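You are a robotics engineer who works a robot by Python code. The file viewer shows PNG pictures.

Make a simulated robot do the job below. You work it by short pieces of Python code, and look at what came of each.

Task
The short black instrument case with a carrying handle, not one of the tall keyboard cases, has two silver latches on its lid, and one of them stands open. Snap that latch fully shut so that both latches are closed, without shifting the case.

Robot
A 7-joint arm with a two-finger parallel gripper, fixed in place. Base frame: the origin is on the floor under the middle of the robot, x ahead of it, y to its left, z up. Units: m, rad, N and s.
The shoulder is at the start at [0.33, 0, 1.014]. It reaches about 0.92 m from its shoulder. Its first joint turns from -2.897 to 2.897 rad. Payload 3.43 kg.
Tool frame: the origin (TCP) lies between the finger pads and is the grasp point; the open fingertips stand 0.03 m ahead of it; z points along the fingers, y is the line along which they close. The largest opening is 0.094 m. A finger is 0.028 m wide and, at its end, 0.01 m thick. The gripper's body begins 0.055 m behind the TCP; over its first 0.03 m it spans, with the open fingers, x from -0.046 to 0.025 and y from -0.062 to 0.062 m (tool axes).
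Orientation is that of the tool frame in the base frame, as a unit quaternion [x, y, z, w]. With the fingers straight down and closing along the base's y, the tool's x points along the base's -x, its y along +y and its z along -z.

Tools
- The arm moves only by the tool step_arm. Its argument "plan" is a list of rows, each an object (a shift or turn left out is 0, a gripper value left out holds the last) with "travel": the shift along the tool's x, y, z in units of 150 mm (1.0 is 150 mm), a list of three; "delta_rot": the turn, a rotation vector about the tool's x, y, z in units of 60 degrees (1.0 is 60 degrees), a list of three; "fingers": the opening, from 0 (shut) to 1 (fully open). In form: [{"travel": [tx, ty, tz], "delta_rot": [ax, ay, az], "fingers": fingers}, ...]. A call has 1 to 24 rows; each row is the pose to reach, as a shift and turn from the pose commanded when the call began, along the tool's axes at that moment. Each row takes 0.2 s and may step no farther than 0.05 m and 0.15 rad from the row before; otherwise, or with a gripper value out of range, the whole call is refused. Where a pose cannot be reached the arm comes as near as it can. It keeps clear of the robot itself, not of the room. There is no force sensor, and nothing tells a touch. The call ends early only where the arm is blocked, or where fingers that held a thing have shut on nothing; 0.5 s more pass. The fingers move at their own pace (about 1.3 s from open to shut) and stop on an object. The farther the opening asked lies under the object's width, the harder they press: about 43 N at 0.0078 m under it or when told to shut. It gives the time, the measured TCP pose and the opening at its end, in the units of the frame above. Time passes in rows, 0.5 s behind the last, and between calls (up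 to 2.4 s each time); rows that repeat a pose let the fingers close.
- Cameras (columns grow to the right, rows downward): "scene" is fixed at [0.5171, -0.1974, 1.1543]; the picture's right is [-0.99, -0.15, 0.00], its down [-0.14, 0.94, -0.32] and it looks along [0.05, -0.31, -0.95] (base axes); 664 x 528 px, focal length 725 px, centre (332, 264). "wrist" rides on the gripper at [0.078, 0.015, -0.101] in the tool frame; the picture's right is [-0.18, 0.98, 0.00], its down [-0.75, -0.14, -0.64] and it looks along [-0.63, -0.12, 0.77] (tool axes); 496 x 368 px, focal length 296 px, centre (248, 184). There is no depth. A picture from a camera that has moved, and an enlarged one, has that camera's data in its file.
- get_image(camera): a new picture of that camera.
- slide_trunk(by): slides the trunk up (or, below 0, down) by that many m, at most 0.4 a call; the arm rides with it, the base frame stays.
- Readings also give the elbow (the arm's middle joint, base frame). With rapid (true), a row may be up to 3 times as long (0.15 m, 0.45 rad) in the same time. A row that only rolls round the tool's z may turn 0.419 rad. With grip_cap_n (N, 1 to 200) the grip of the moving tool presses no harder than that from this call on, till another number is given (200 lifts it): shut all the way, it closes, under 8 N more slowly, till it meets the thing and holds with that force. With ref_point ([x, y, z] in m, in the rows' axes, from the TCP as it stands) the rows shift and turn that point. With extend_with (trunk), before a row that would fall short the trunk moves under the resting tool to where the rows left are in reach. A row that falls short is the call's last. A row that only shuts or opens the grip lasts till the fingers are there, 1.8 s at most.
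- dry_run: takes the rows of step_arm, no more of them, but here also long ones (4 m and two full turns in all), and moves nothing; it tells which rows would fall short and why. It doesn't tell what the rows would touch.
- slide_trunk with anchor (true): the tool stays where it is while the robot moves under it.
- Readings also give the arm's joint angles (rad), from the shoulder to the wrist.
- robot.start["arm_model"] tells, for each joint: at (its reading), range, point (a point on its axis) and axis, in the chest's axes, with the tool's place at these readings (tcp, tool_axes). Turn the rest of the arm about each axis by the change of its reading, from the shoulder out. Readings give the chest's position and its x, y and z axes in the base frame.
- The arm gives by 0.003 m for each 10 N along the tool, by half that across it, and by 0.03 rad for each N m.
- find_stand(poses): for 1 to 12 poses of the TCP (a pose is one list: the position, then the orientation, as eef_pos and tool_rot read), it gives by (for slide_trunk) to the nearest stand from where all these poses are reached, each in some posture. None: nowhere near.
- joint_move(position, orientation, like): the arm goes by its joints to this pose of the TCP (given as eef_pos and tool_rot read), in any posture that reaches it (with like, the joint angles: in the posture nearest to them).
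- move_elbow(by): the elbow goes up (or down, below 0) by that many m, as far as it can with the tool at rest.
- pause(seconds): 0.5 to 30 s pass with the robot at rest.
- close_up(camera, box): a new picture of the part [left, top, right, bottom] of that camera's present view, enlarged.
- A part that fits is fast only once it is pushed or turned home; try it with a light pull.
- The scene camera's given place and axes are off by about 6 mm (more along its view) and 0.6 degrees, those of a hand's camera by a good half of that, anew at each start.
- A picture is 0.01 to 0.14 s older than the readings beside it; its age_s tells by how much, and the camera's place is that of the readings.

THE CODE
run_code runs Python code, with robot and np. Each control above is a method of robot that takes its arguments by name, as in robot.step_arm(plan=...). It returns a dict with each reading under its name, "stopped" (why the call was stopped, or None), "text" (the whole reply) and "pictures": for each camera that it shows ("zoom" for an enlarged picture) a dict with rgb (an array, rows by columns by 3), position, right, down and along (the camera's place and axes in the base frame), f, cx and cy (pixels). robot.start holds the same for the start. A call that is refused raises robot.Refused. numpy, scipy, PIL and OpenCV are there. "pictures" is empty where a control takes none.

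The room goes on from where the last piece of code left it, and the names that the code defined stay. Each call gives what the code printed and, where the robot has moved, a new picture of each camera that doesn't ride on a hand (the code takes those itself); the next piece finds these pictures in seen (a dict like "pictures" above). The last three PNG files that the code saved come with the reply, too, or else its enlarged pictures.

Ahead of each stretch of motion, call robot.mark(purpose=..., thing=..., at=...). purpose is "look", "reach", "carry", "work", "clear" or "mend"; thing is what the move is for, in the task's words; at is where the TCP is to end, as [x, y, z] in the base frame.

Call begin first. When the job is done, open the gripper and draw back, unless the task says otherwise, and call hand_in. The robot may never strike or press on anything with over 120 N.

Request:
begin()

```text
The code runs in /workdir/runs/start0.
t: 0.0
eef_pos: [0.4385, -0.1287, 0.5737]
tool_rot: [0.0, 1.0, 0.0, 0.0]
grip_width: 0.0942
joint angles: [0.25, -0.59, 0.133, 2.557, 0.08, -1.969, -0.33]
elbow: [0.1566, 0.0377, 0.686]
trunk travel left (down, up): [-0.209, 0.401]
chest position: [0.3297, -0.0006, 1.0133]
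chest axes: [[1.0, 0.0, -0.0001], [0.0, 1.0, 0.0], [0.0001, 0.0, 1.0]]
at 0 s; pictures: scene
```

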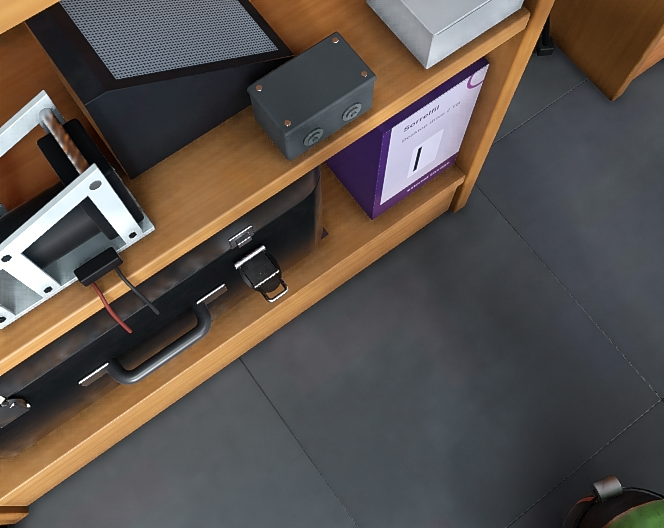

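```python
from PIL import Image
print(robot.start.keys())
for k,v in robot.start.items():
    if k!='pictures': print(k,v)
print({k:(v if k!='rgb' else v.shape) for k,v in robot.start['pictures']['scene'].items()})
a=robot.close_up(camera='scene',box=[200,205,320,320])
Image.fromarray(a['pictures']['zoom']['rgb']).save('z1.png')
print(a['text'])
b=robot.close_up(camera='scene',box=[0,330,140,460])
Image.fromarray(b['pictures']['zoom']['rgb']).save('z2.png')
w=robot.get_image(camera='wrist')
Image.fromarray(w['pictures']['wrist']['rgb']).save('w0.png')
print({k:(v if k!='rgb' else v.shape) for k,v in w['pictures']['wrist'].items()})
```

```text
dict_keys(['stopped', 'text', 't', 'eef_pos', 'tool_rot', 'grip_width', 'joint angles', 'elbow', 'trunk travel left (down, up)', 'chest position', 'chest axes', 'pictures', 'arm_model'])
stopped None
text t: 0.0
eef_pos: [0.4385, -0.1287, 0.5737]
tool_rot: [0.0, 1.0, 0.0, 0.0]
grip_width: 0.0942
joint angles: [0.25, -0.59, 0.133, 2.557, 0.08, -1.969, -0.33]
elbow: [0.1566, 0.0377, 0.686]
trunk travel left (down, up): [-0.209, 0.401]
chest position: [0.3297, -0.0006, 1.0133]
chest axes: [[1.0, 0.0, -0.0001], [0.0, 1.0, 0.0], [0.0001, 0.0, 1.0]]
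t 0.0
eef_pos [0.4385, -0.1287, 0.5737]
tool_rot [0.0, 1.0, 0.0, 0.0]
grip_width 0.0942
joint angles [0.25, -0.59, 0.133, 2.557, 0.08, -1.969, -0.33]
elbow [0.1566, 0.0377, 0.686]
trunk travel left (down, up) [-0.209, 0.401]
chest position [0.3297, -0.0006, 1.0133]
chest axes [[1.0, 0.0, -0.0001], [0.0, 1.0, 0.0], [0.0001, 0.0, 1.0]]
arm_model {'at': [0.24941, -0.59079, 0.13282, 2.55708, 0.08011, -1.96908, -0.32899], 'range': [[-2.86234, 2.86234], [-1.15192, 2.16421], [-2.56563, 2.56563], [0.03491, 2.56563], [-2.86234, 2.86234], [-2.00713, 2.00713], [-3.00197, 3.00197]], 'point': [[-0.0001, 0.0, 0.1002], [-0.0001, 0.0, 0.0002], [-0.0601, 0.0153, -0.0922], [-0.1716, 0.0385, -0.3286], [-0.067, -0.0003, -0.3222], [0.1073, -0.1281, -0.2354], [0.1073, -0.1281, -0.3054]], 'axis': [[0.0001, 0.0, -1.0], [-0.2468, -0.9691, 0.0], [-0.5397, 0.1375, -0.8306], [-0.3513, -0.9334, 0.0738], [0.8723, -0.2976, 0.388], [-0.3229, -0.9464, 0.0], [0.0001, 0.0, -1.0]], 'slides': [False, False, False, False, False, False, False], 'tcp': [0.1073, -0.1281, -0.4404], 'tool_axes': [[-1.0, -0.0002, -0.0001], [-0.0002, 1.0, 0.0], [0.0001, 0.0, -1.0]]}
{'position': array([ 0.5171, -0.1974,  1.1543]), 'right': array([-0.9886, -0.1503,  0.    ]), 'down': array([-0.1426,  0.9382, -0.3152]), 'along': array([ 0.0474, -0.3116, -0.949 ]), 'f': 725.3, 'cx': 332.0, 'cy': 264.0, 'age_s': 0.03, 'rgb': (528, 664, 3)}
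4.59 times; it has an f, cx and cy of its own
{'position': array([ 0.3593, -0.1135,  0.674 ]), 'right': array([ 1.836e-01,  9.830e-01, -7.000e-04]), 'down': array([ 0.7537, -0.1404,  0.642 ]), 'along': array([ 0.631 , -0.1183, -0.7667]), 'f': 296.0, 'cx': 248.0, 'cy': 184.0, 'age_s': 0.033, 'rgb': (368, 496, 3)}
at 0 s; pictures: z1.png, z2.png, w0.png
```

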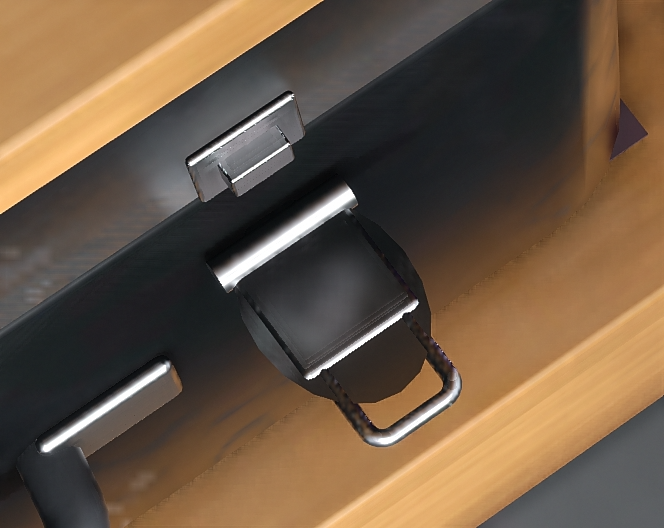

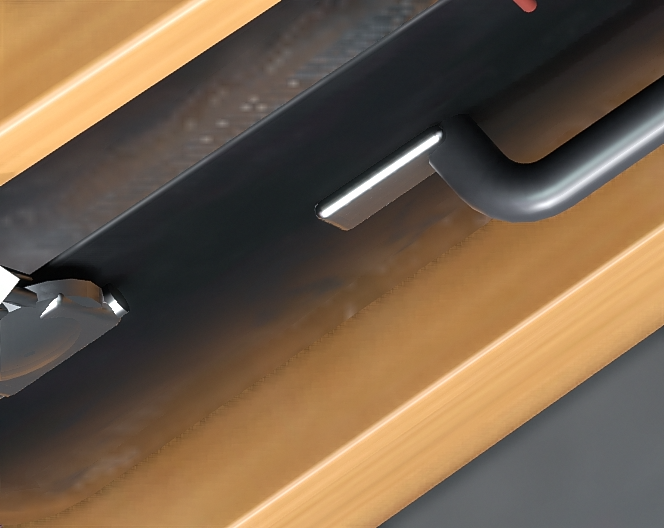

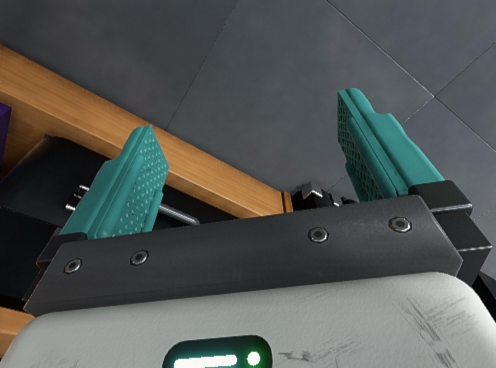

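```python
S=robot.start['pictures']['scene']
W0=w['pictures']['wrist']
def ray(P,u,v):
    d=np.array(P['along'])+np.array(P['right'])*(u-P['cx'])/P['f']+np.array(P['down'])*(v-P['cy'])/P['f']
    return np.array(P['position']),d/np.linalg.norm(d)
def atz(P,u,v,z):
    o,d=ray(P,u,v); return o+d*(z-o[2])/d[2]
def proj(P,X):
    r=np.array(X)-P['position']; z=r@P['along']
    return np.array([P['cx']+P['f']*(r@P['right'])/z,P['cy']+P['f']*(r@P['down'])/z])
def tri(*rs):
    A=np.zeros((3,3));b=np.zeros(3)
    for o,d in rs:
        M=np.eye(3)-np.outer(d,d);A+=M;b+=M@o
    X=np.linalg.solve(A,b)
    return X,[float(np.linalg.norm(np.cross(X-o,d))) for o,d in rs]
np.set_printoptions(precision=4,suppress=True)
c=robot.close_up(camera='wrist',box=[30,150,130,230]); ZW=c['pictures']['zoom']
Image.fromarray(ZW['rgb']).save('z1.png')
c=robot.close_up(camera='wrist',box=[130,160,330,260]); ZW2=c['pictures']['zoom']
Image.fromarray(ZW2['rgb']).save('z2.png')
Image.fromarray(S['rgb']).resize((1328,1056),Image.LANCZOS).save('s.png')
print(atz(S,452,211,0),atz(S,30,508,0),atz(S,240,358,0))
```

```text
[ 0.3853 -0.7023  0.    ] [ 0.9668 -0.1245  0.    ] [ 0.6971 -0.3967  0.    ]
at 0 s; pictures: z1.png, z2.png, s.png
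```

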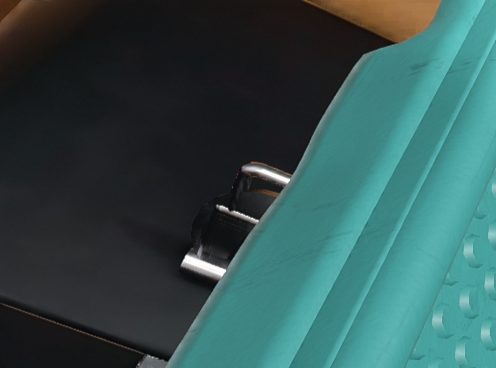

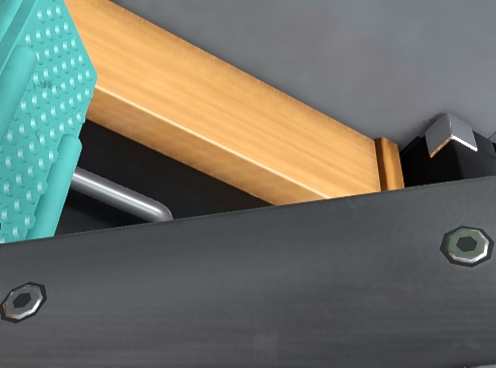

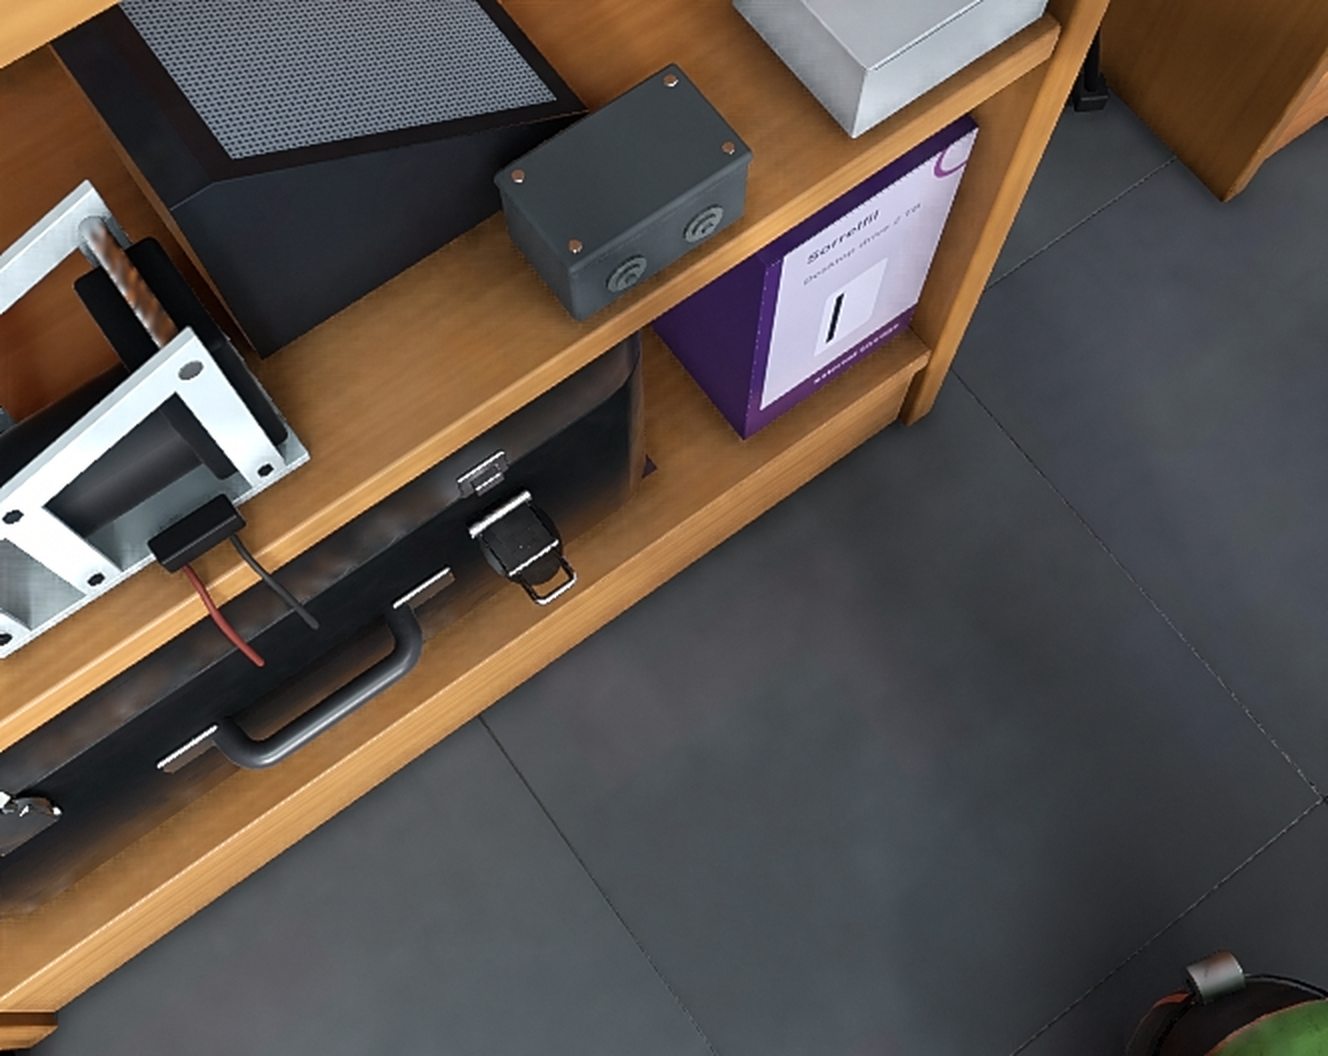

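```python
ZS=a['pictures']['zoom']
for n,ps,pw in [('hinge end',(352,195),(184,262)),('bar end',(417,302),(217,207)),('loop corner',(455,395),(245,168)),('catch plate lower corner',(304,137),(145,355))]:
    print(n,tri(ray(ZS,*ps),ray(ZW,*pw)))
print('shelf foot',tri(ray(S,29,508),ray(ZW2,391,139)))
for z in (0.08,0.1,0.25,0.3):
    p=atz(S,463,180,z);q=atz(S,0,502,z); d=q-p;print(z,p,q,np.degrees(np.arctan2(d[1],d[0])))
p=atz(S,528,12,.45);q=atz(S,0,362,.45); d=q-p;print(p,q,np.degrees(np.arctan2(d[1],d[0])))
p=atz(S,450,210,0);q=atz(S,30,507,0); d=q-p;print(p,q,np.degrees(np.arctan2(d[1],d[0])))
p=atz(ZS,495,0,.26);q=atz(b['pictures']['zoom'],35,272,.26); d=q-p;print('case',p,q,np.degrees(np.arctan2(d[1],d[0])))
```

```text
hinge end (array([ 0.6452, -0.4796,  0.3176]), [0.0016310249593803946, 0.0016310249593803007])
bar end (array([ 0.6228, -0.4528,  0.3174]), [0.0015638090486267398, 0.0015638090486267378])
loop corner (array([ 0.6071, -0.4295,  0.3202]), [3.9053227234890315e-05, 3.905322723502352e-05])
catch plate lower corner (array([ 0.6544, -0.481 ,  0.3544]), [0.001394642554555452, 0.0013946425545556924])
shelf foot (array([ 0.9733, -0.1142, -0.0094]), [0.009590857767160583, 0.009590857767160564])
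0.08 [ 0.3821 -0.7241  0.08  ] [ 0.9796 -0.131   0.08  ] 44.78984871497988
0.1 [ 0.3846 -0.7143  0.1   ] [ 0.971  -0.1322  0.1   ] 44.78984871497989
0.25 [ 0.4035 -0.6408  0.25  ] [ 0.9065 -0.1415  0.25  ] 44.7898487149799
0.3 [ 0.4098 -0.6163  0.3   ] [ 0.8849 -0.1446  0.3   ] 44.7898487149799
[ 0.3743 -0.7664  0.45  ] [ 0.8585 -0.2798  0.45  ] 45.139473409331124
[ 0.3889 -0.7036  0.    ] [ 0.9672 -0.1259  0.    ] 44.96764884394955
case [ 0.6224 -0.5658  0.26  ] [ 0.9275 -0.2619  0.26  ] 44.89236373643045
at 0 s; pictures: none, as the robot has not moved
```

```python
ang=np.radians(44.9)
U=np.array([np.cos(ang),np.sin(ang),0]);N=np.array([-np.sin(ang),np.cos(ang),0]);Z=np.array([0,0,1.])
h1=atz(ZS,352,195,.318);h2=atz(ZS,216,277,.318);H=(h1+h2)/2
print(H)
def sh(X): X=np.array(X)-H; return np.array([X@U,X@N,X[2]])
for n,p,z in [('h1',(352,195),.318),('h2',(216,277),.318),('bar1',(417,302),.318),('bar2',(306,377),.318),('loop1',(460,398),.32),('loop2',(380,447),.32),('disc end',(392,396),.311),('disc l',(250,340),.311),('disc r',(410,260),.311)]:
    print(n,sh(atz(ZS,*p,z)))
def atn(P,u,v,nn):
    o,d=ray(P,u,v); return o+d*(nn-(o-H)@N)/(d@N)
for n,p in [('plate tr',(293,93)),('plate tl',(186,160)),('plate br',(305,138)),('plate bl',(202,202)),('catch tl',(220,166)),('catch tr',(280,128))]:
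    print(n,sh(atn(ZS,*p,-0.002)))
for z in (.42,.45,.48,.5,.52,.55):
    print('upper shelf edge',z,sh(atz(S,260,195,z)))
for z in (.08,.1,.12,.14,.16,.2):
    print('lower shelf edge',z,sh(atz(S,463,180,z)))
print('kick',sh(atz(S,450,210,0)),sh(atz(S,457,213,0)),sh(atz(S,466,206,0)),sh(atz(S,30,507,0)))
print('tcp',sh(robot.start['eef_pos']), 'shoulder',sh([.33,0,1.014]))
c=robot.close_up(camera='scene',box=[0,370,60,440]); Image.fromarray(c['pictures']['zoom']['rgb']).save('z1.png')
c=robot.close_up(camera='scene',box=[215,215,305,310]); ZS2=c['pictures']['zoom']
im=ZS2['rgb'].astype(float)/255; Image.fromarray((255*im**0.5).astype(np.uint8)).save('z2.png')
```

```text
[ 0.6597 -0.4666  0.318 ]
h1 [-0.021   0.0012  0.    ]
h2 [ 0.021  -0.0012  0.    ]
bar1 [-0.0178  0.036   0.    ]
bar2 [0.0174 0.0357 0.    ]
loop1 [-0.0116  0.0648  0.002 ]
loop2 [0.0128 0.0633 0.002 ]
disc end [ 0.0015  0.0513 -0.007 ]
disc l [ 0.023   0.0163 -0.007 ]
disc r [-0.024   0.0231 -0.007 ]
plate tr [-0.0141 -0.002   0.0783]
plate tl [ 0.0168 -0.002   0.0807]
plate br [-0.0139 -0.002   0.0475]
plate bl [ 0.0169 -0.002   0.0505]
catch tl [ 0.0094 -0.002   0.0645]
catch tr [-0.0083 -0.002   0.0633]
upper shelf edge 0.42 [-0.0386 -0.0168  0.102 ]
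upper shelf edge 0.45 [-0.0334 -0.0043  0.132 ]
upper shelf edge 0.48 [-0.0282  0.0083  0.162 ]
upper shelf edge 0.5 [-0.0247  0.0167  0.182 ]
upper shelf edge 0.52 [-0.0212  0.0251  0.202 ]
upper shelf edge 0.55 [-0.016   0.0377  0.232 ]
lower shelf edge 0.08 [-0.3784  0.0135 -0.238 ]
lower shelf edge 0.1 [-0.3697  0.0186 -0.218 ]
lower shelf edge 0.12 [-0.361   0.0238 -0.198 ]
lower shelf edge 0.14 [-0.3523  0.029  -0.178 ]
lower shelf edge 0.16 [-0.3436  0.0342 -0.158 ]
lower shelf edge 0.2 [-0.3262  0.0445 -0.118 ]
kick [-0.3591  0.0232 -0.318 ] [-0.3653  0.0347 -0.318 ] [-0.3861  0.0338 -0.318 ] [ 0.4583  0.0242 -0.318 ]
tcp [0.0819 0.3955 0.2557] shoulder [0.0958 0.5632 0.696 ]
at 0 s; pictures: z1.png, z2.png
```

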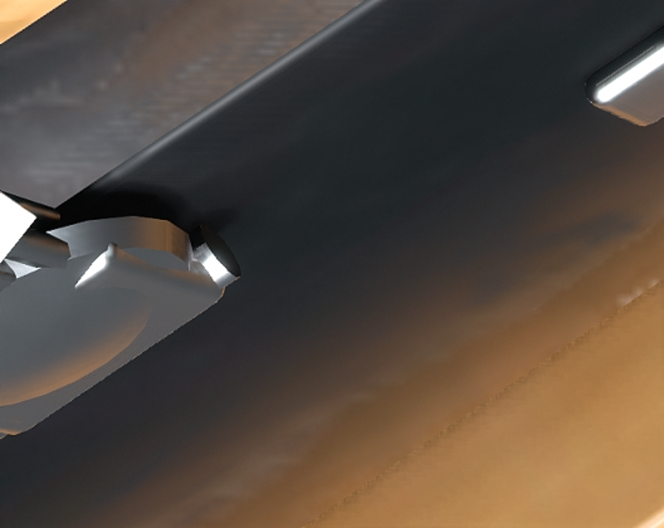

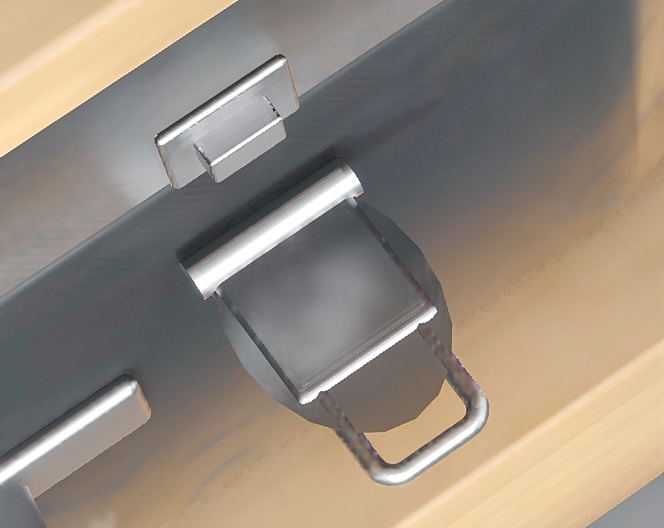

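```python
from scipy.spatial.transform import Rotation as R, Slerp
def ori(t):
    t=np.radians(t); z=-N*np.cos(t)-Z*np.sin(t); x=-Z*np.cos(t)+N*np.sin(t); return R.from_matrix(np.c_[x,np.cross(z,x),z])
def wd(u,n,z): return H+U*u+N*n+Z*z
def tcp_for_tip(p,Rr): return p-Rr.apply([0,0,.03])
for t in (10,20,30,40):
    Rr=ori(t)
    ps=[list(tcp_for_tip(wd(0,n,z),Rr))+list(Rr.as_quat()) for n,z in [(0.13,-.03),(.04,-.03),(.045,.01),(.012,.04),(.13,.06)]]
    print(t,robot.find_stand(poses=ps)['text'])
def rows_to(p0,R0,poses,fing=None):
    out=[]
    for i,(p,Rr) in enumerate(poses):
        r={'travel':list(map(float,R0.inv().apply(p-p0)/.15)),'delta_rot':list(map(float,(R0.inv()*Rr).as_rotvec()/np.radians(60)))}
        if fing is not None: r['fingers']=float(fing[i] if hasattr(fing,'__len__') else fing)
        out.append(r)
    return out
p0=np.array(robot.start['eef_pos']);R0=R.from_quat(robot.start['tool_rot'])
for t in (20,30):
    Rr=ori(t)
    ps=[(tcp_for_tip(wd(0,n,z),Rr),Rr) for n,z in [(0.13,-.03),(.04,-.03),(.045,.01),(.012,.04),(.13,.06)]]
    print(robot.dry_run(plan=rows_to(p0,R0,ps))['text'])
```

```text
10 by: -0.2
20 by: -0.2
30 by: -0.2
40 by: -0.2
would fall short: row 2 (row 2: the arm is stretched; short by 0.004 m and 0.0 rad; another posture of the arm reaches the last pose; with extend_with the robot looks for a place from which the rows are in reach)
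every row is in reach
at 0 s; pictures: scene
```

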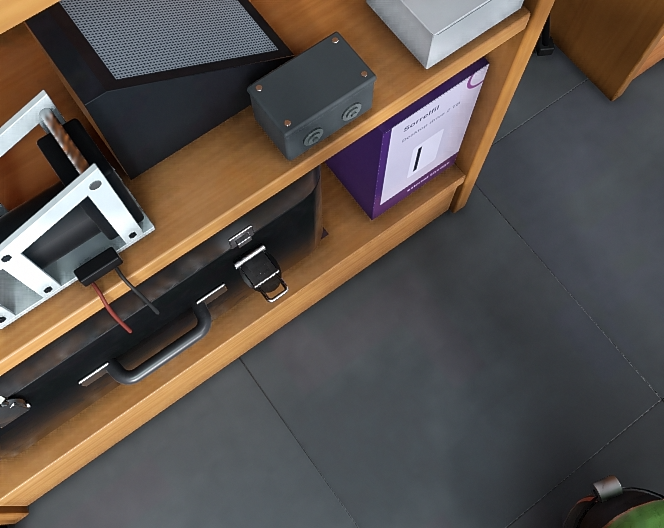

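```python
Rt=ori(20)
goal=tcp_for_tip(wd(0,.15,-.015),Rt)
robot.mark(purpose='reach',thing='open latch of the instrument case',at=list(map(float,goal)))
r=robot.slide_trunk(by=-0.2);print(r['text'])
p0=np.array(r['eef_pos']);R0=R.from_quat(r['tool_rot'])
sl=Slerp([0,1],R.concatenate([R0,Rt]))
print((R0.inv()*Rt).magnitude())
n=14
wts=np.r_[.4,.8,np.ones(n-4),.8,.4];ss=np.cumsum(wts)/wts.sum();ss[-1]=1
ps=[(p0+(goal-p0)*s,sl(s)) for s in ss]
plan=rows_to(p0,R0,ps,fing=1-0.35*ss)
d=robot.dry_run(plan=plan);print(d['text'])
if 'every row' in d['text']:
    r=robot.step_arm(plan=plan);print(r['text'])
    W1=robot.get_image(camera='wrist')['pictures']['wrist']
    Image.fromarray(W1['rgb']).resize((992,736),Image.LANCZOS).save('w1.png')
    print(goal,Rt.as_quat())
```

```text
t: 2.0
eef_pos: [0.4376, -0.1277, 0.4566]
tool_rot: [0.0, 1.0, 0.0, 0.0]
grip_width: 0.0942
joint angles: [0.25, -0.59, 0.134, 2.56, 0.08, -1.972, -0.33]
elbow: [0.159, 0.0369, 0.5675]
out of reach, approached as far as the arm can: row 1 (row 1: the arm would meet the robot's body; short by 0.082 m and 0.0 rad)
trunk travel left (down, up): [-0.092, 0.518]
chest position: [0.3304, -0.0003, 0.8955]
chest axes: [[1.0, 0.0, -0.0001], [0.0, 1.0, 0.0], [0.0001, 0.0, 1.0]]
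1.4256300042125747
every row is in reach
t: 5.3
eef_pos: [0.5328, -0.3389, 0.3126]
tool_rot: [0.316, 0.756, -0.22, 0.529]
grip_width: 0.061
joint angles: [0.595, -0.387, 0.195, 1.639, 0.389, -0.04, -0.312]
elbow: [0.2366, 0.0537, 0.5402]
joints allow a turn about the tool's z of: [4.363, -4.014]
trunk travel left (down, up): [-0.092, 0.518]
chest position: [0.3304, -0.0003, 0.8955]
chest axes: [[1.0, 0.0, -0.0001], [0.0, 1.0, 0.0], [0.0001, 0.0, 1.0]]
[ 0.5339 -0.3404  0.3133] [ 0.3141  0.7565 -0.22    0.5297]
at 5 s; pictures: scene, w1.png
```

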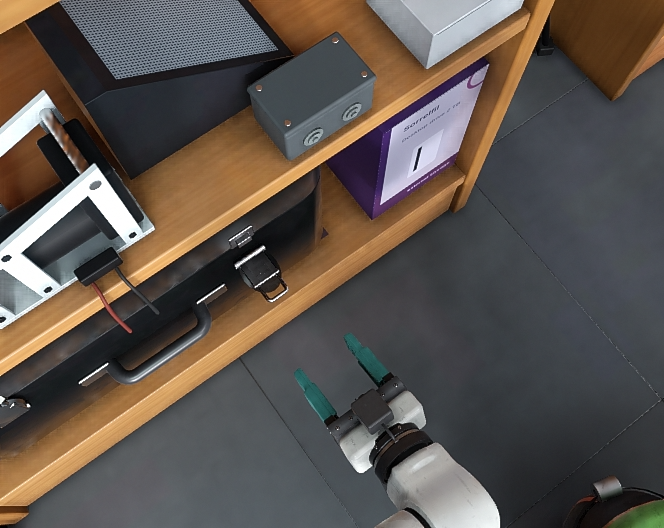

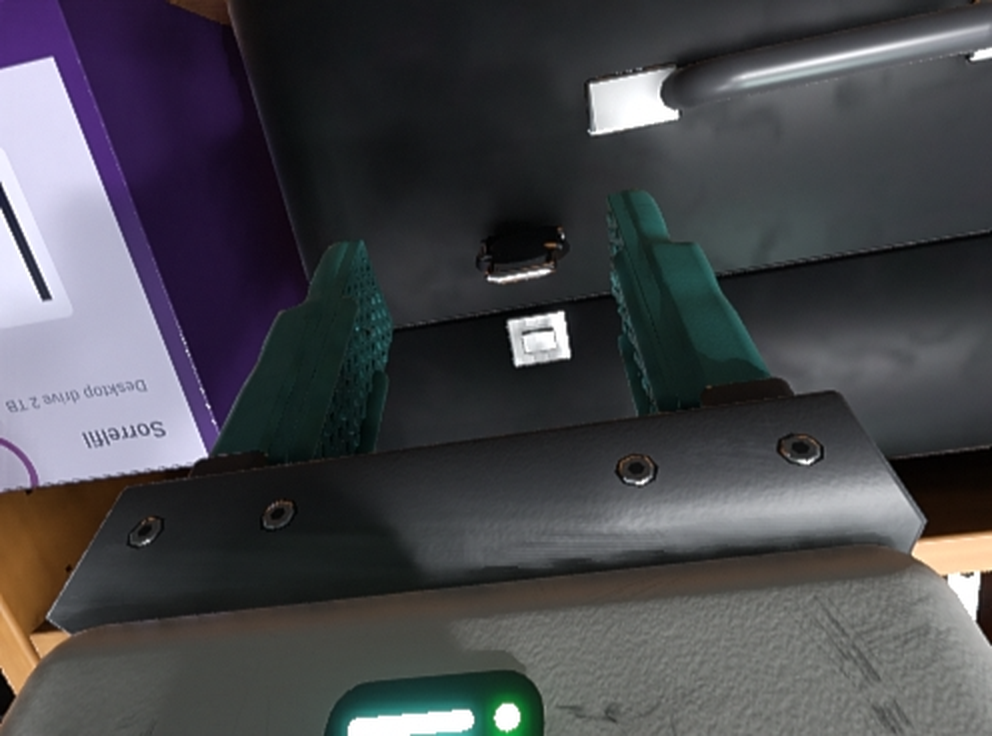

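```python
r1=r
def zoom(cam,box,name,g=0.6,rot=False):
    P=robot.close_up(camera=cam,box=box)['pictures']['zoom']
    im=(255*(P['rgb']/255.)**g).astype(np.uint8)
    I=Image.fromarray(im)
    if cam=='wrist': I=I.resize((I.width*2,I.height*2),Image.LANCZOS)
    I.save(name); return P
ZW1=zoom('wrist',[205,105,320,190],'z1.png',0.5)
ZS3=zoom('scene',[280,320,400,415],'z2.png',0.7)
ZW1b=zoom('wrist',[150,80,350,228],'z3.png',0.6)
print(sh(W1['position']))
```

```text
[ 0.0144  0.301  -0.0448]
at 5 s; pictures: z1.png, z2.png, z3.png
```

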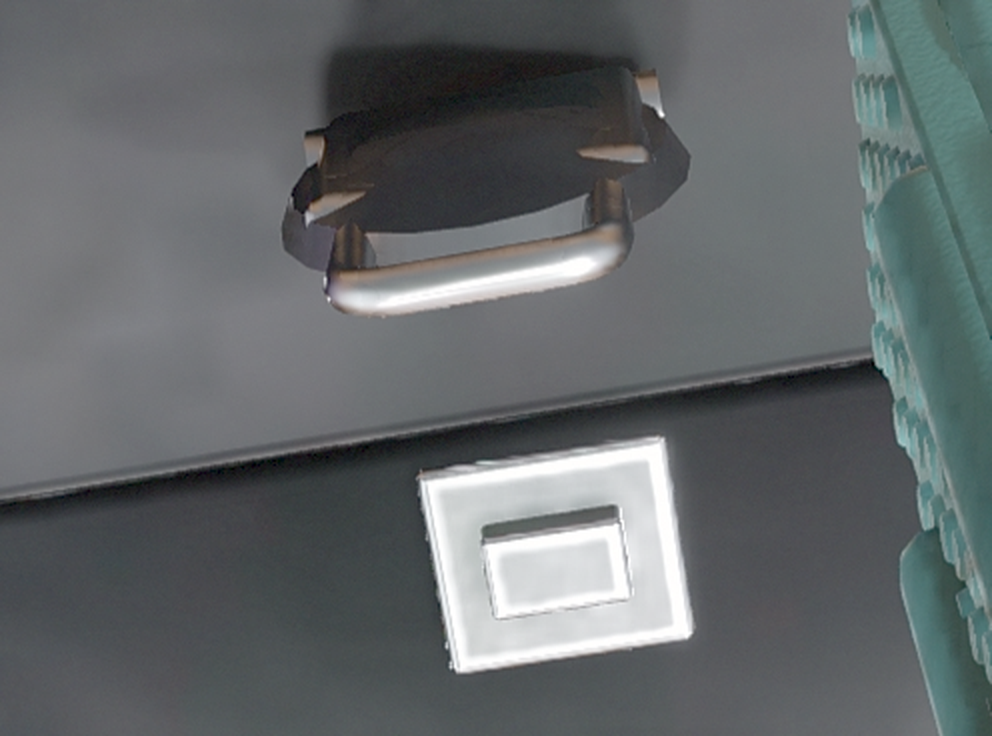

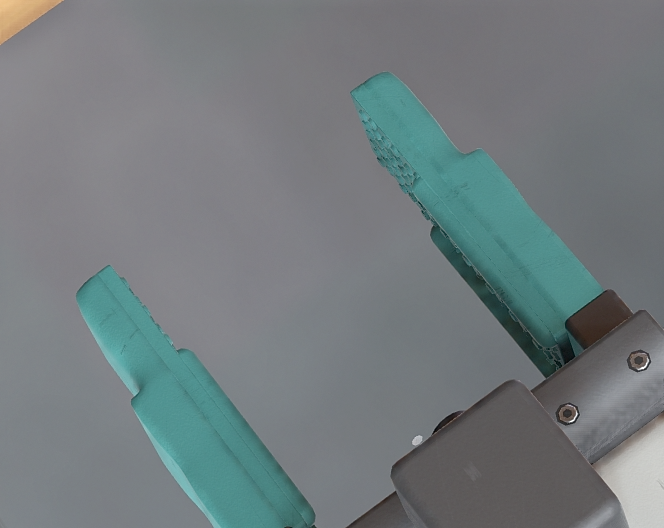

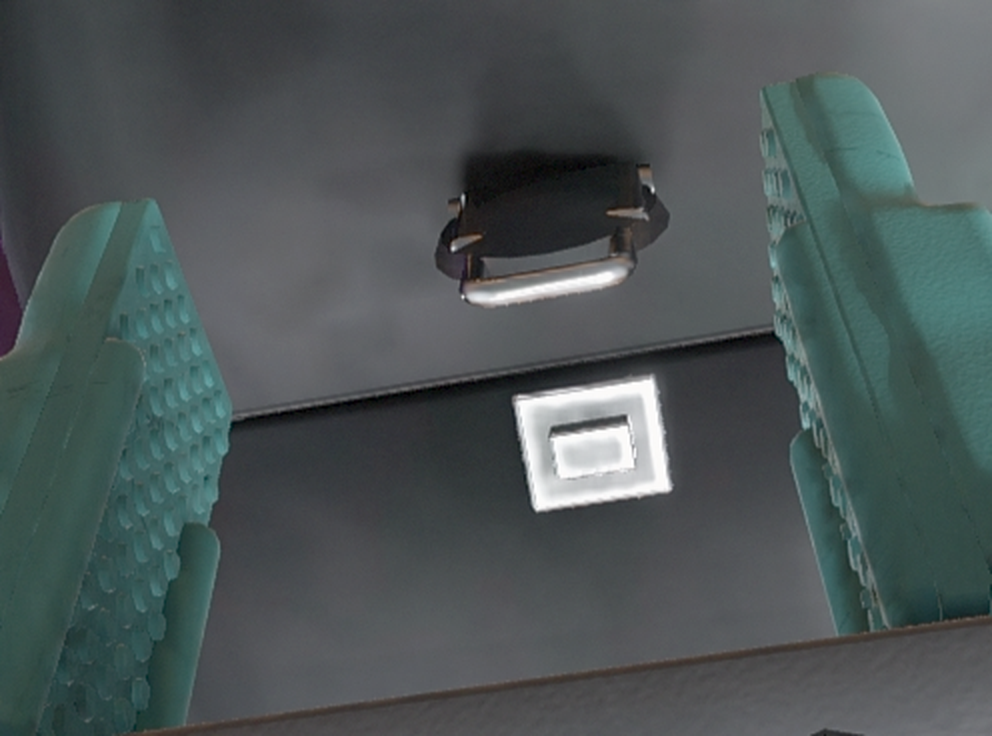

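```python
pts=[('hinge-',(352,178),(307,152)),('hinge+',(195,277),(660,95)),('pl t-',(284,56),(455,673)),('pl t+',(157,138),(693,637)),('pl b-',(300,110),(418,472)),('pl b+',(174,189),(664,436)),
('c t-',(283,117),(497,618)),('c t+',(211,166),(633,597)),('c b-',(287,136),(483,541)),('c b+',(216,182),(622,520)),('loop',(436,452),(480,278))]
for n,ps_,pw in pts:
    X,e=tri(ray(ZS2,*ps_),ray(ZW1,pw[0]/2,pw[1]/2));print(n,sh(X),round(e[0],4))
p1=np.array(r1['eef_pos']);R1=R.from_quat(r1['tool_rot'])
import cv2
def draw(P,Xs,name,sc=1,g=.6):
    im=(255*(P['rgb']/255.)**g).astype(np.uint8)
    im=cv2.resize(im,None,fx=sc,fy=sc,interpolation=cv2.INTER_CUBIC)
    for X in Xs:
        q=proj(P,X)*sc; cv2.circle(im,(int(round(q[0])),int(round(q[1]))),3,(255,0,0),-1)
    Image.fromarray(im).save(name)
Xs=[p1+R1.apply([x,s*(0.0305+y),z]) for s in(1,-1) for x in(-.014,0,.014) for y in (0,.01) for z in (.03,0)]
draw(ZS3,Xs,'z1.png',1.5);draw(ZW1b,Xs,'z2.png',2)
```

```text
hinge- [-0.0208 -0.0017 -0.0051] 0.0005
hinge+ [ 0.0205 -0.0028 -0.0045] 0.0008
pl t- [-0.0152 -0.0078  0.0642] 0.0008
pl t+ [ 0.0156 -0.0082  0.0641] 0.0006
pl b- [-0.015  -0.0063  0.0366] 0.0006
pl b+ [ 0.016  -0.0071  0.0371] 0.0002
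c t- [-0.0084 -0.0002  0.0552] 0.001
c t+ [ 0.0091 -0.0001  0.0549] 0.0006
c b- [-0.0083 -0.      0.0449] 0.0008
c b+ [ 0.0092 -0.0002  0.045 ] 0.0005
loop [0.0007 0.0627 0.0007] 0.0003
at 5 s; pictures: z1.png, z2.png
```

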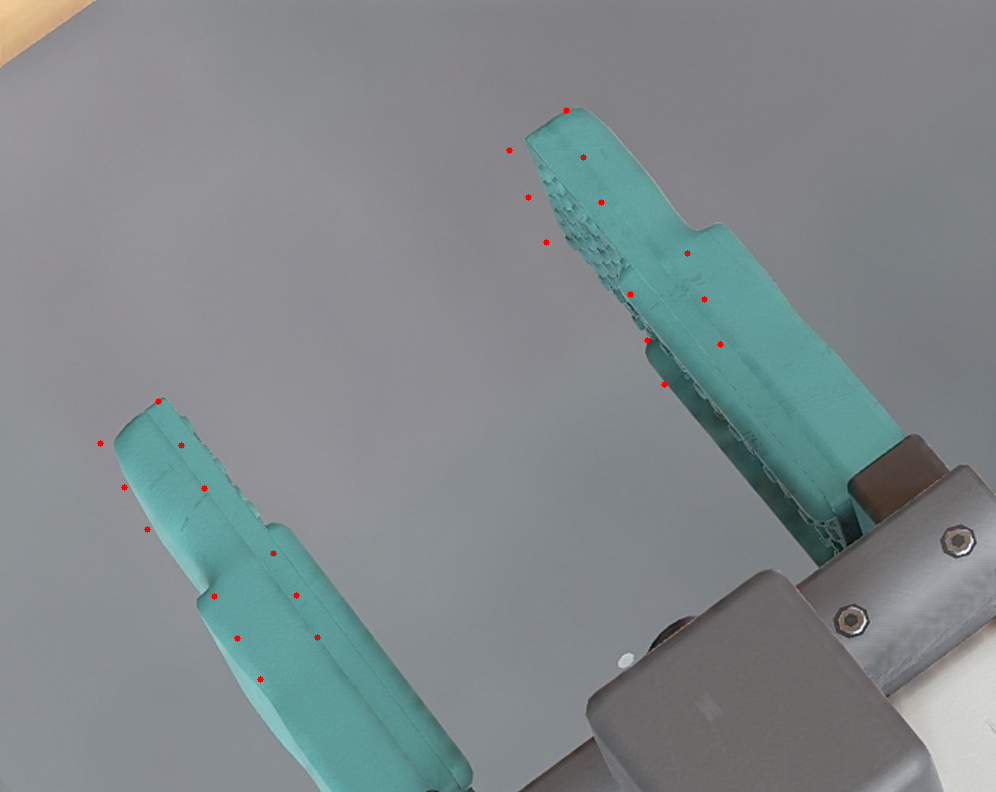

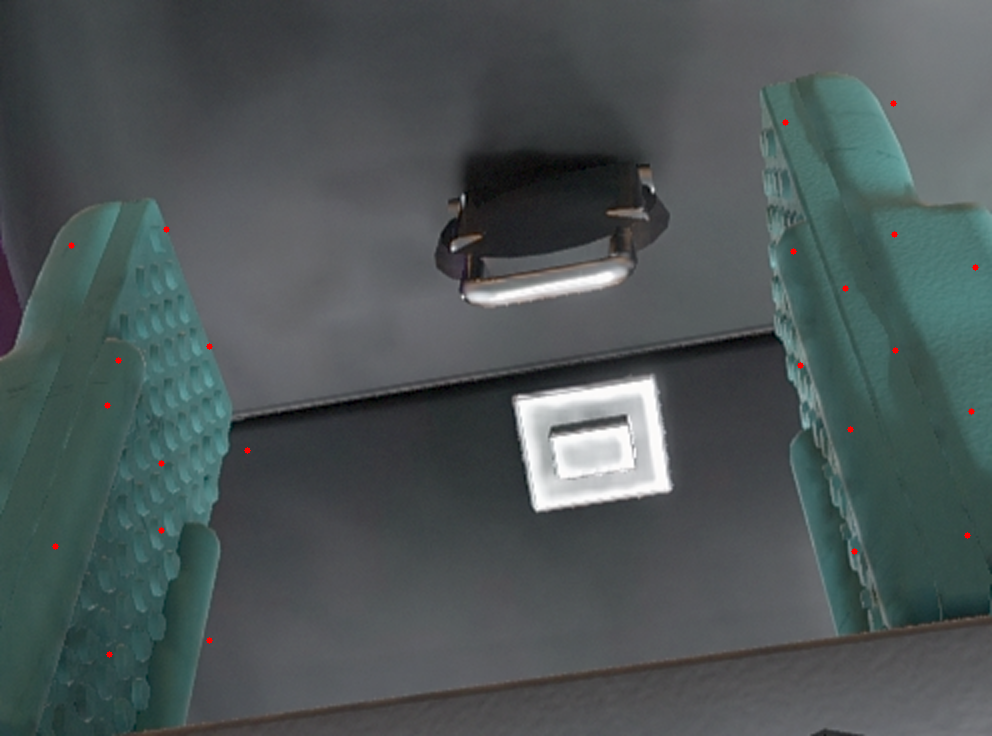

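```python
X,e=tri(ray(ZS3,350,93),ray(ZW1b,233/2,415/2))
off=sh(p1+R1.apply([-.014,-.0305,.03]))-sh(X);print('offset',off,e)
hinge=np.array([0,-.0022,-.0048])+off;print('hinge',hinge)
Cc=np.array([-.014,0,.03])
def tcpC(u,n,z,Rr=Rt): return wd(u,n,z)-Rr.apply(Cc)
cmd_p,cmd_R=goal.copy(),Rt
c0=sh(cmd_p+Rt.apply(Cc));print(c0, sh(p1+R1.apply(Cc)))
c1=np.array([0.002,0.041,-0.017])
wts=np.array([.5,1,1,1,1,.8,.4]);ss=np.cumsum(wts)/wts.sum()
ps=[]
for s in ss:
    c=c0+(c1-c0)*s; c[2]=c0[2]+(c1[2]-c0[2])*(1-(1-s)**2)
    ps.append((tcpC(*c),Rt))
plan=rows_to(cmd_p,cmd_R,ps,fing=0)
d=robot.dry_run(plan=plan);print(d['text'])
if 'every row' in d['text']:
    robot.mark(purpose='reach',thing='open latch of the instrument case',at=list(map(float,ps[-1][0])))
    r2=robot.step_arm(plan=plan);print(r2['text']);cmd_p=ps[-1][0]
    p2=np.array(r2['eef_pos']);R2=R.from_quat(r2['tool_rot']);print(sh(p2+R2.apply(Cc)))
    ZW2=zoom('wrist',[170,90,370,238],'z1.png',0.55)
    ZS4=zoom('scene',[200,205,320,320],'z2.png',0.6)
```

```text
offset [0.0021 0.0009 0.0038] [0.0011793808973650601, 0.0011793808973650079]
hinge [ 0.0021 -0.0013 -0.001 ]
[ 0.      0.1452 -0.0018] [ 0.0002  0.147  -0.0025]
every row is in reach
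t: 7.0
eef_pos: [0.6087, -0.4145, 0.297]
tool_rot: [0.316, 0.755, -0.22, 0.531]
grip_width: 0.0002
joint angles: [0.166, -0.115, 0.63, 1.368, 0.492, -0.058, -0.428]
elbow: [0.3163, -0.0192, 0.5251]
joints allow a turn about the tool's z of: [4.014, -3.665]
trunk travel left (down, up): [-0.092, 0.518]
chest position: [0.3304, -0.0003, 0.8955]
chest axes: [[1.0, 0.0, -0.0001], [0.0, 1.0, 0.0], [0.0001, 0.0, 1.0]]
[ 0.0006  0.0399 -0.018 ]
at 7 s; pictures: scene, z1.png, z2.png
```

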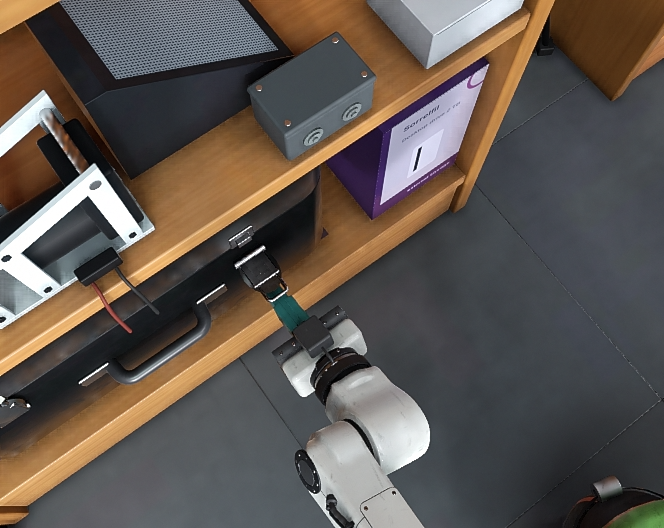

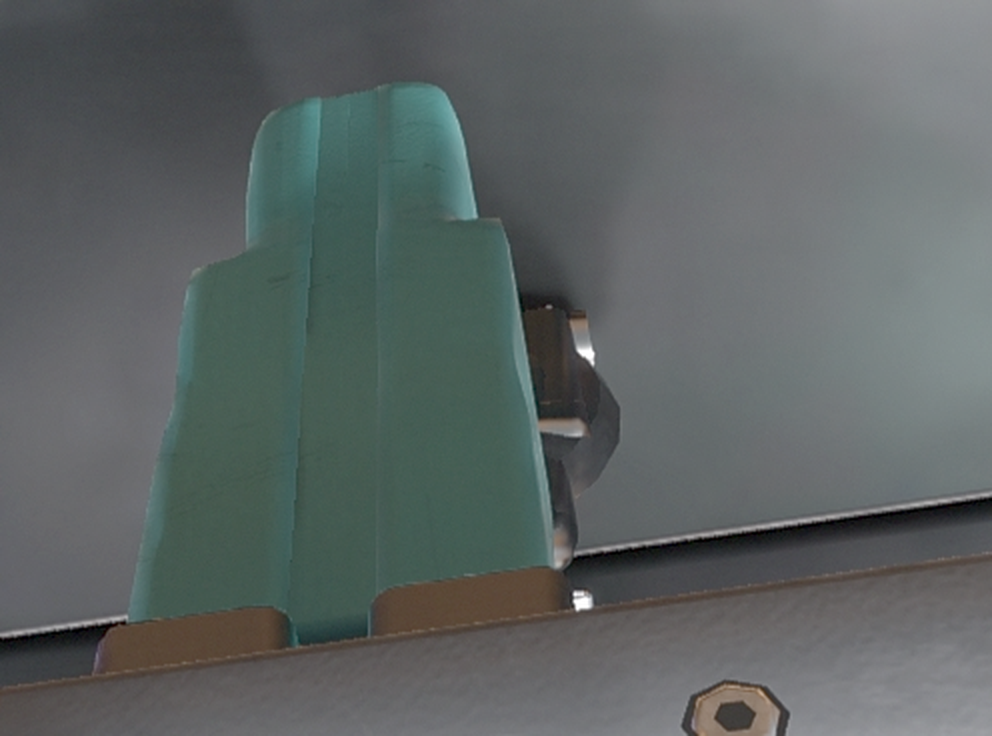

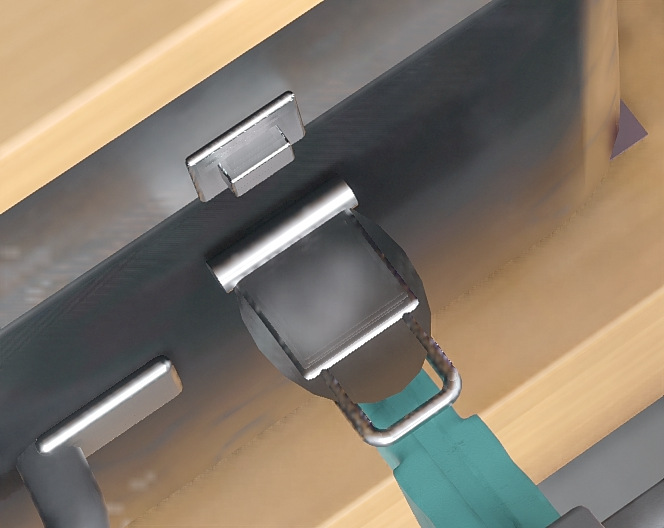

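```python
def Cat(th,rr=.040,o=.004):
    th=np.radians(th)
    return np.array([0.0025,hinge[1]+rr*np.cos(th)+o*np.sin(th),hinge[2]+rr*np.sin(th)-o*np.cos(th)])
ths=[-8,4,16,28,40,52,63,72,79,84]
ps=[(tcpC(*Cat(t,rr=.040+(.002 if t<0 else 0))),Rt) for t in ths]
plan=rows_to(cmd_p,cmd_R,ps)
d=robot.dry_run(plan=plan);print(d['text'])
if 'every row' in d['text']:
    robot.mark(purpose='work',thing='open latch of the instrument case',at=list(map(float,tcpC(*Cat(90)))))
    r3=robot.step_arm(plan=plan);print(r3['text']);cmd_p=ps[-1][0]
    p3=np.array(r3['eef_pos']);R3=R.from_quat(r3['tool_rot']);print(Cat(84),sh(p3+R3.apply(Cc)))
    ZW3=zoom('wrist',[170,70,370,218],'z1.png',0.55)
    ZS5=zoom('scene',[200,205,320,320],'z2.png',0.6)
```

```text
every row is in reach
t: 9.6
eef_pos: [0.6339, -0.437, 0.3526]
tool_rot: [0.315, 0.756, -0.219, 0.531]
grip_width: 0.0002
joint angles: [0.421, -0.058, 0.431, 1.484, 0.318, -0.216, -0.305]
elbow: [0.3326, -0.0205, 0.5233]
joints allow a turn about the tool's z of: [3.491, -4.189]
trunk travel left (down, up): [-0.092, 0.518]
chest position: [0.3304, -0.0003, 0.8955]
chest axes: [[1.0, 0.0, -0.0001], [0.0, 1.0, 0.0], [0.0001, 0.0, 1.0]]
[0.0025 0.0068 0.0383] [0.0026 0.0062 0.0375]
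at 10 s; pictures: scene, z1.png, z2.png
```

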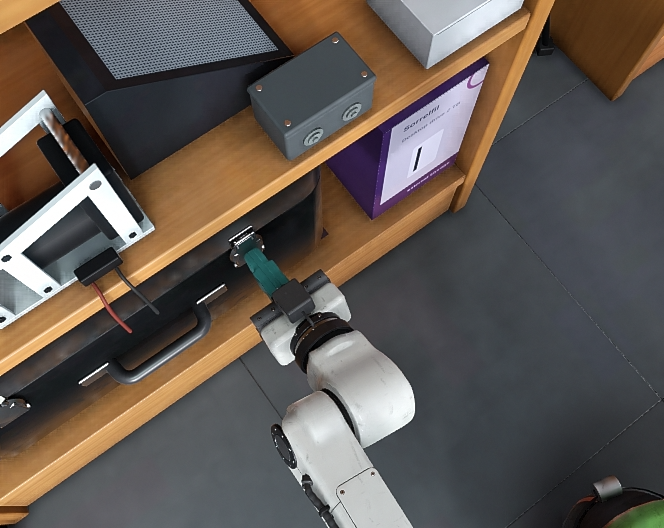

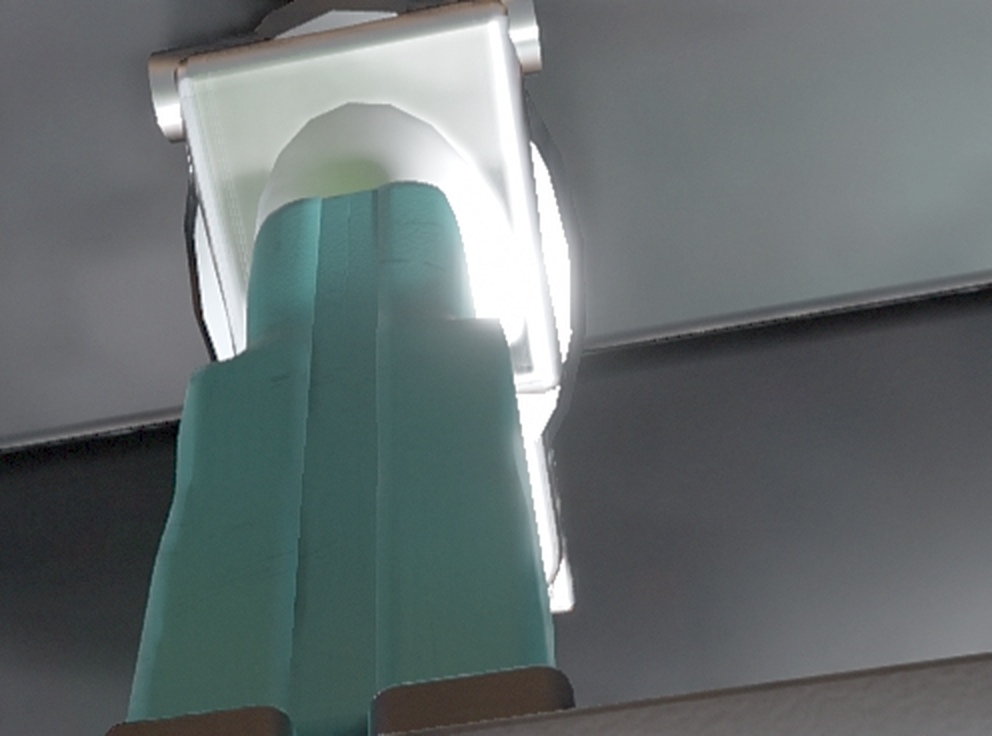

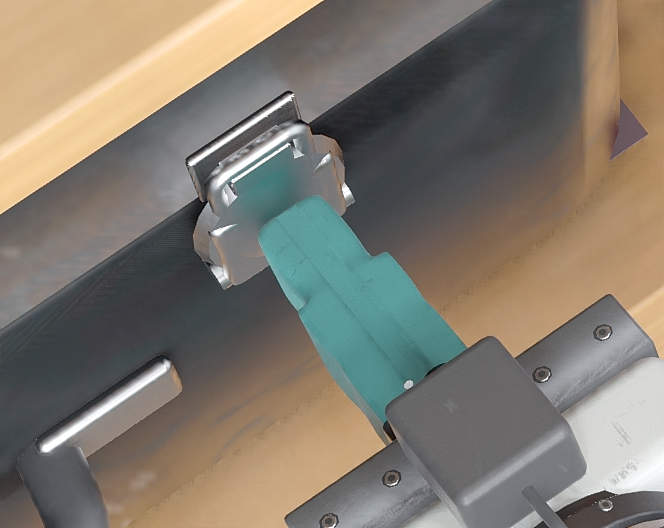

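```python
ZS6=zoom('scene',[218,220,278,275],'z1.png',0.7)
ZS7=zoom('scene',[0,385,60,440],'z2.png',0.5)
ZW4=zoom('wrist',[190,55,320,215],'z3.png',1.0)
h0=np.array([0.0005,-.0022,-.0048])
for th in (80,84,87,90,93):
    t=np.radians(th);X=wd(*(h0+.0652*np.array([0,np.cos(t),np.sin(t)])))
    print(th,proj(ZS5,X),proj(ZS6,X))
print('tip',proj(ZS6,wd(*(sh(p3+R3.apply(Cc))-off))))
```

```text
80 [277.3886 187.179 ] [332.9516 247.3456]
84 [266.8983 172.5264] [311.0173 216.7082]
87 [259.0838 161.7687] [294.6777 194.2145]
90 [251.3439 151.2493] [278.4941 172.2192]
93 [243.7044 141.0028] [262.5205 150.7947]
tip [338.4056 294.685 ]
at 10 s; pictures: z1.png, z2.png, z3.png
```

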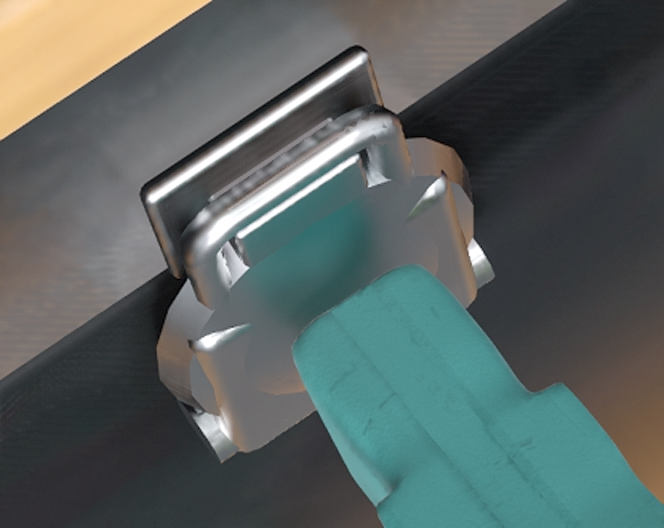

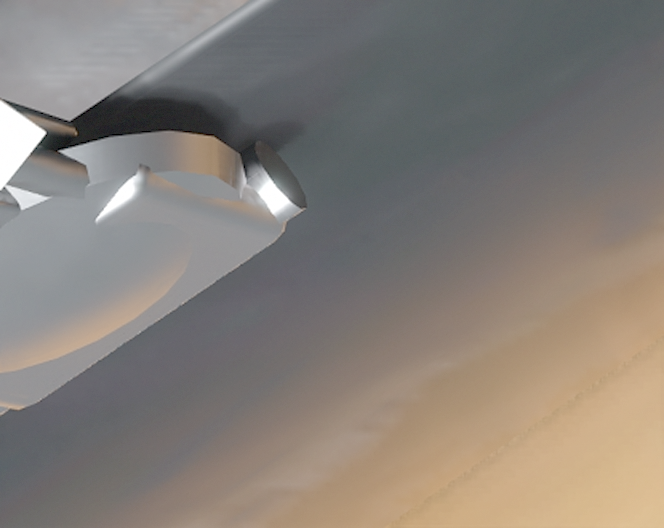

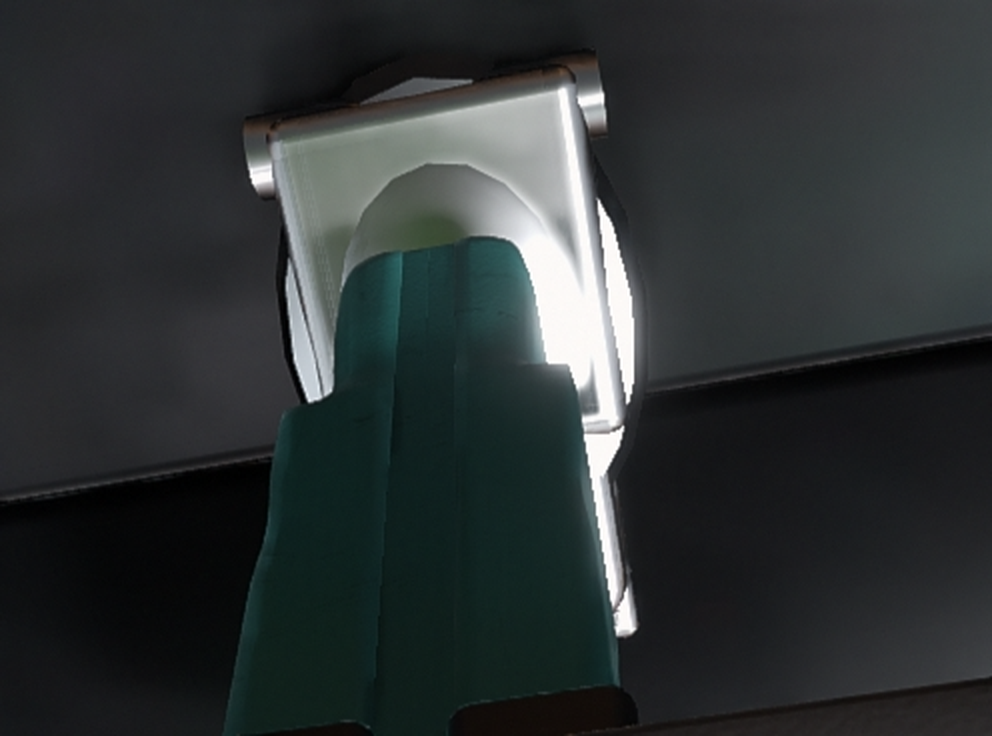

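```python
def atu(P,u,v,uu):
    o,d=ray(P,u,v); return o+d*(uu-(o-H)@U)/(d@U)
he=sh(atz(ZS7,281,175,H[2]-.0048));print('other hinge end',he)
co=sh(atu(ZS7,143,169,he[0]+.0032));print('other corner rel',co-he)
for zz in (.034,.036,.038):
    print(zz,'other',sh(atz(ZS7,143,169,H[2]-.0048+zz))-he,'ours',sh(atz(ZS6,444,174,H[2]-.0048+zz))-np.array([-.0208,-.0017,-.0048]),sh(atz(ZS6,192,344,H[2]-.0048+zz))-np.array([.0205,-.0028,-.0048]))
print(sh(atz(ZS2,352,178,H[2]-.0048)),sh(atz(ZS2,195,277,H[2]-.0048)))
```

```text
other hinge end [ 0.3039 -0.0037 -0.0048]
other corner rel [0.0032 0.0027 0.0361]
0.034 other [0.0038 0.002  0.034 ] ours [0.0014 0.     0.034 ] [-0.0024  0.0012  0.034 ]
0.036 other [0.0032 0.0027 0.036 ] ours [0.0017 0.0007 0.036 ] [-0.0022  0.0019  0.036 ]
0.038 other [0.0027 0.0034 0.038 ] ours [0.0019 0.0015 0.038 ] [-0.0021  0.0026  0.038 ]
[-0.0212 -0.0015 -0.0048] [ 0.0197 -0.0029 -0.0048]
at 10 s; pictures: none, as the robot has not moved
```

```python
c0=Cat(84);c1=np.array([.0025,.15,.055])
wts=np.array([.4,.8,1,1,1,.8,.4]);ss=np.cumsum(wts)/wts.sum()
ps=[(tcpC(*(c0+(c1-c0)*s)),Rt) for s in ss]
plan=rows_to(cmd_p,cmd_R,ps,fing=[0,1,1,1,1,1,1])
d=robot.dry_run(plan=plan);print(d['text'])
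if 'every row' in d['text']:
    robot.mark(purpose='clear',thing='latch of the instrument case',at=list(map(float,ps[-1][0])))
    r4=robot.step_arm(plan=plan);print(r4['text']);cmd_p=ps[-1][0]
    ZS8=zoom('scene',[218,220,278,275],'z1.png',0.7)
    ZW5=zoom('wrist',[185,35,325,139],'z2.png',1.0)
    ZS9=zoom('scene',[200,205,320,320],'z3.png',1.0)
```

```text
every row is in reach
t: 11.3
eef_pos: [0.5314, -0.335, 0.3702]
tool_rot: [0.315, 0.757, -0.222, 0.528]
grip_width: 0.0939
joint angles: [0.646, -0.452, 0.148, 1.806, 0.072, -0.14, -0.009]
elbow: [0.2236, 0.0738, 0.5461]
joints allow a turn about the tool's z of: [4.712, -4.363]
trunk travel left (down, up): [-0.092, 0.518]
chest position: [0.3304, -0.0003, 0.8955]
chest axes: [[1.0, 0.0, 0.0], [0.0, 1.0, 0.0], [0.0, 0.0, 1.0]]
at 11 s; pictures: scene, z1.png, z2.png, z3.png
```

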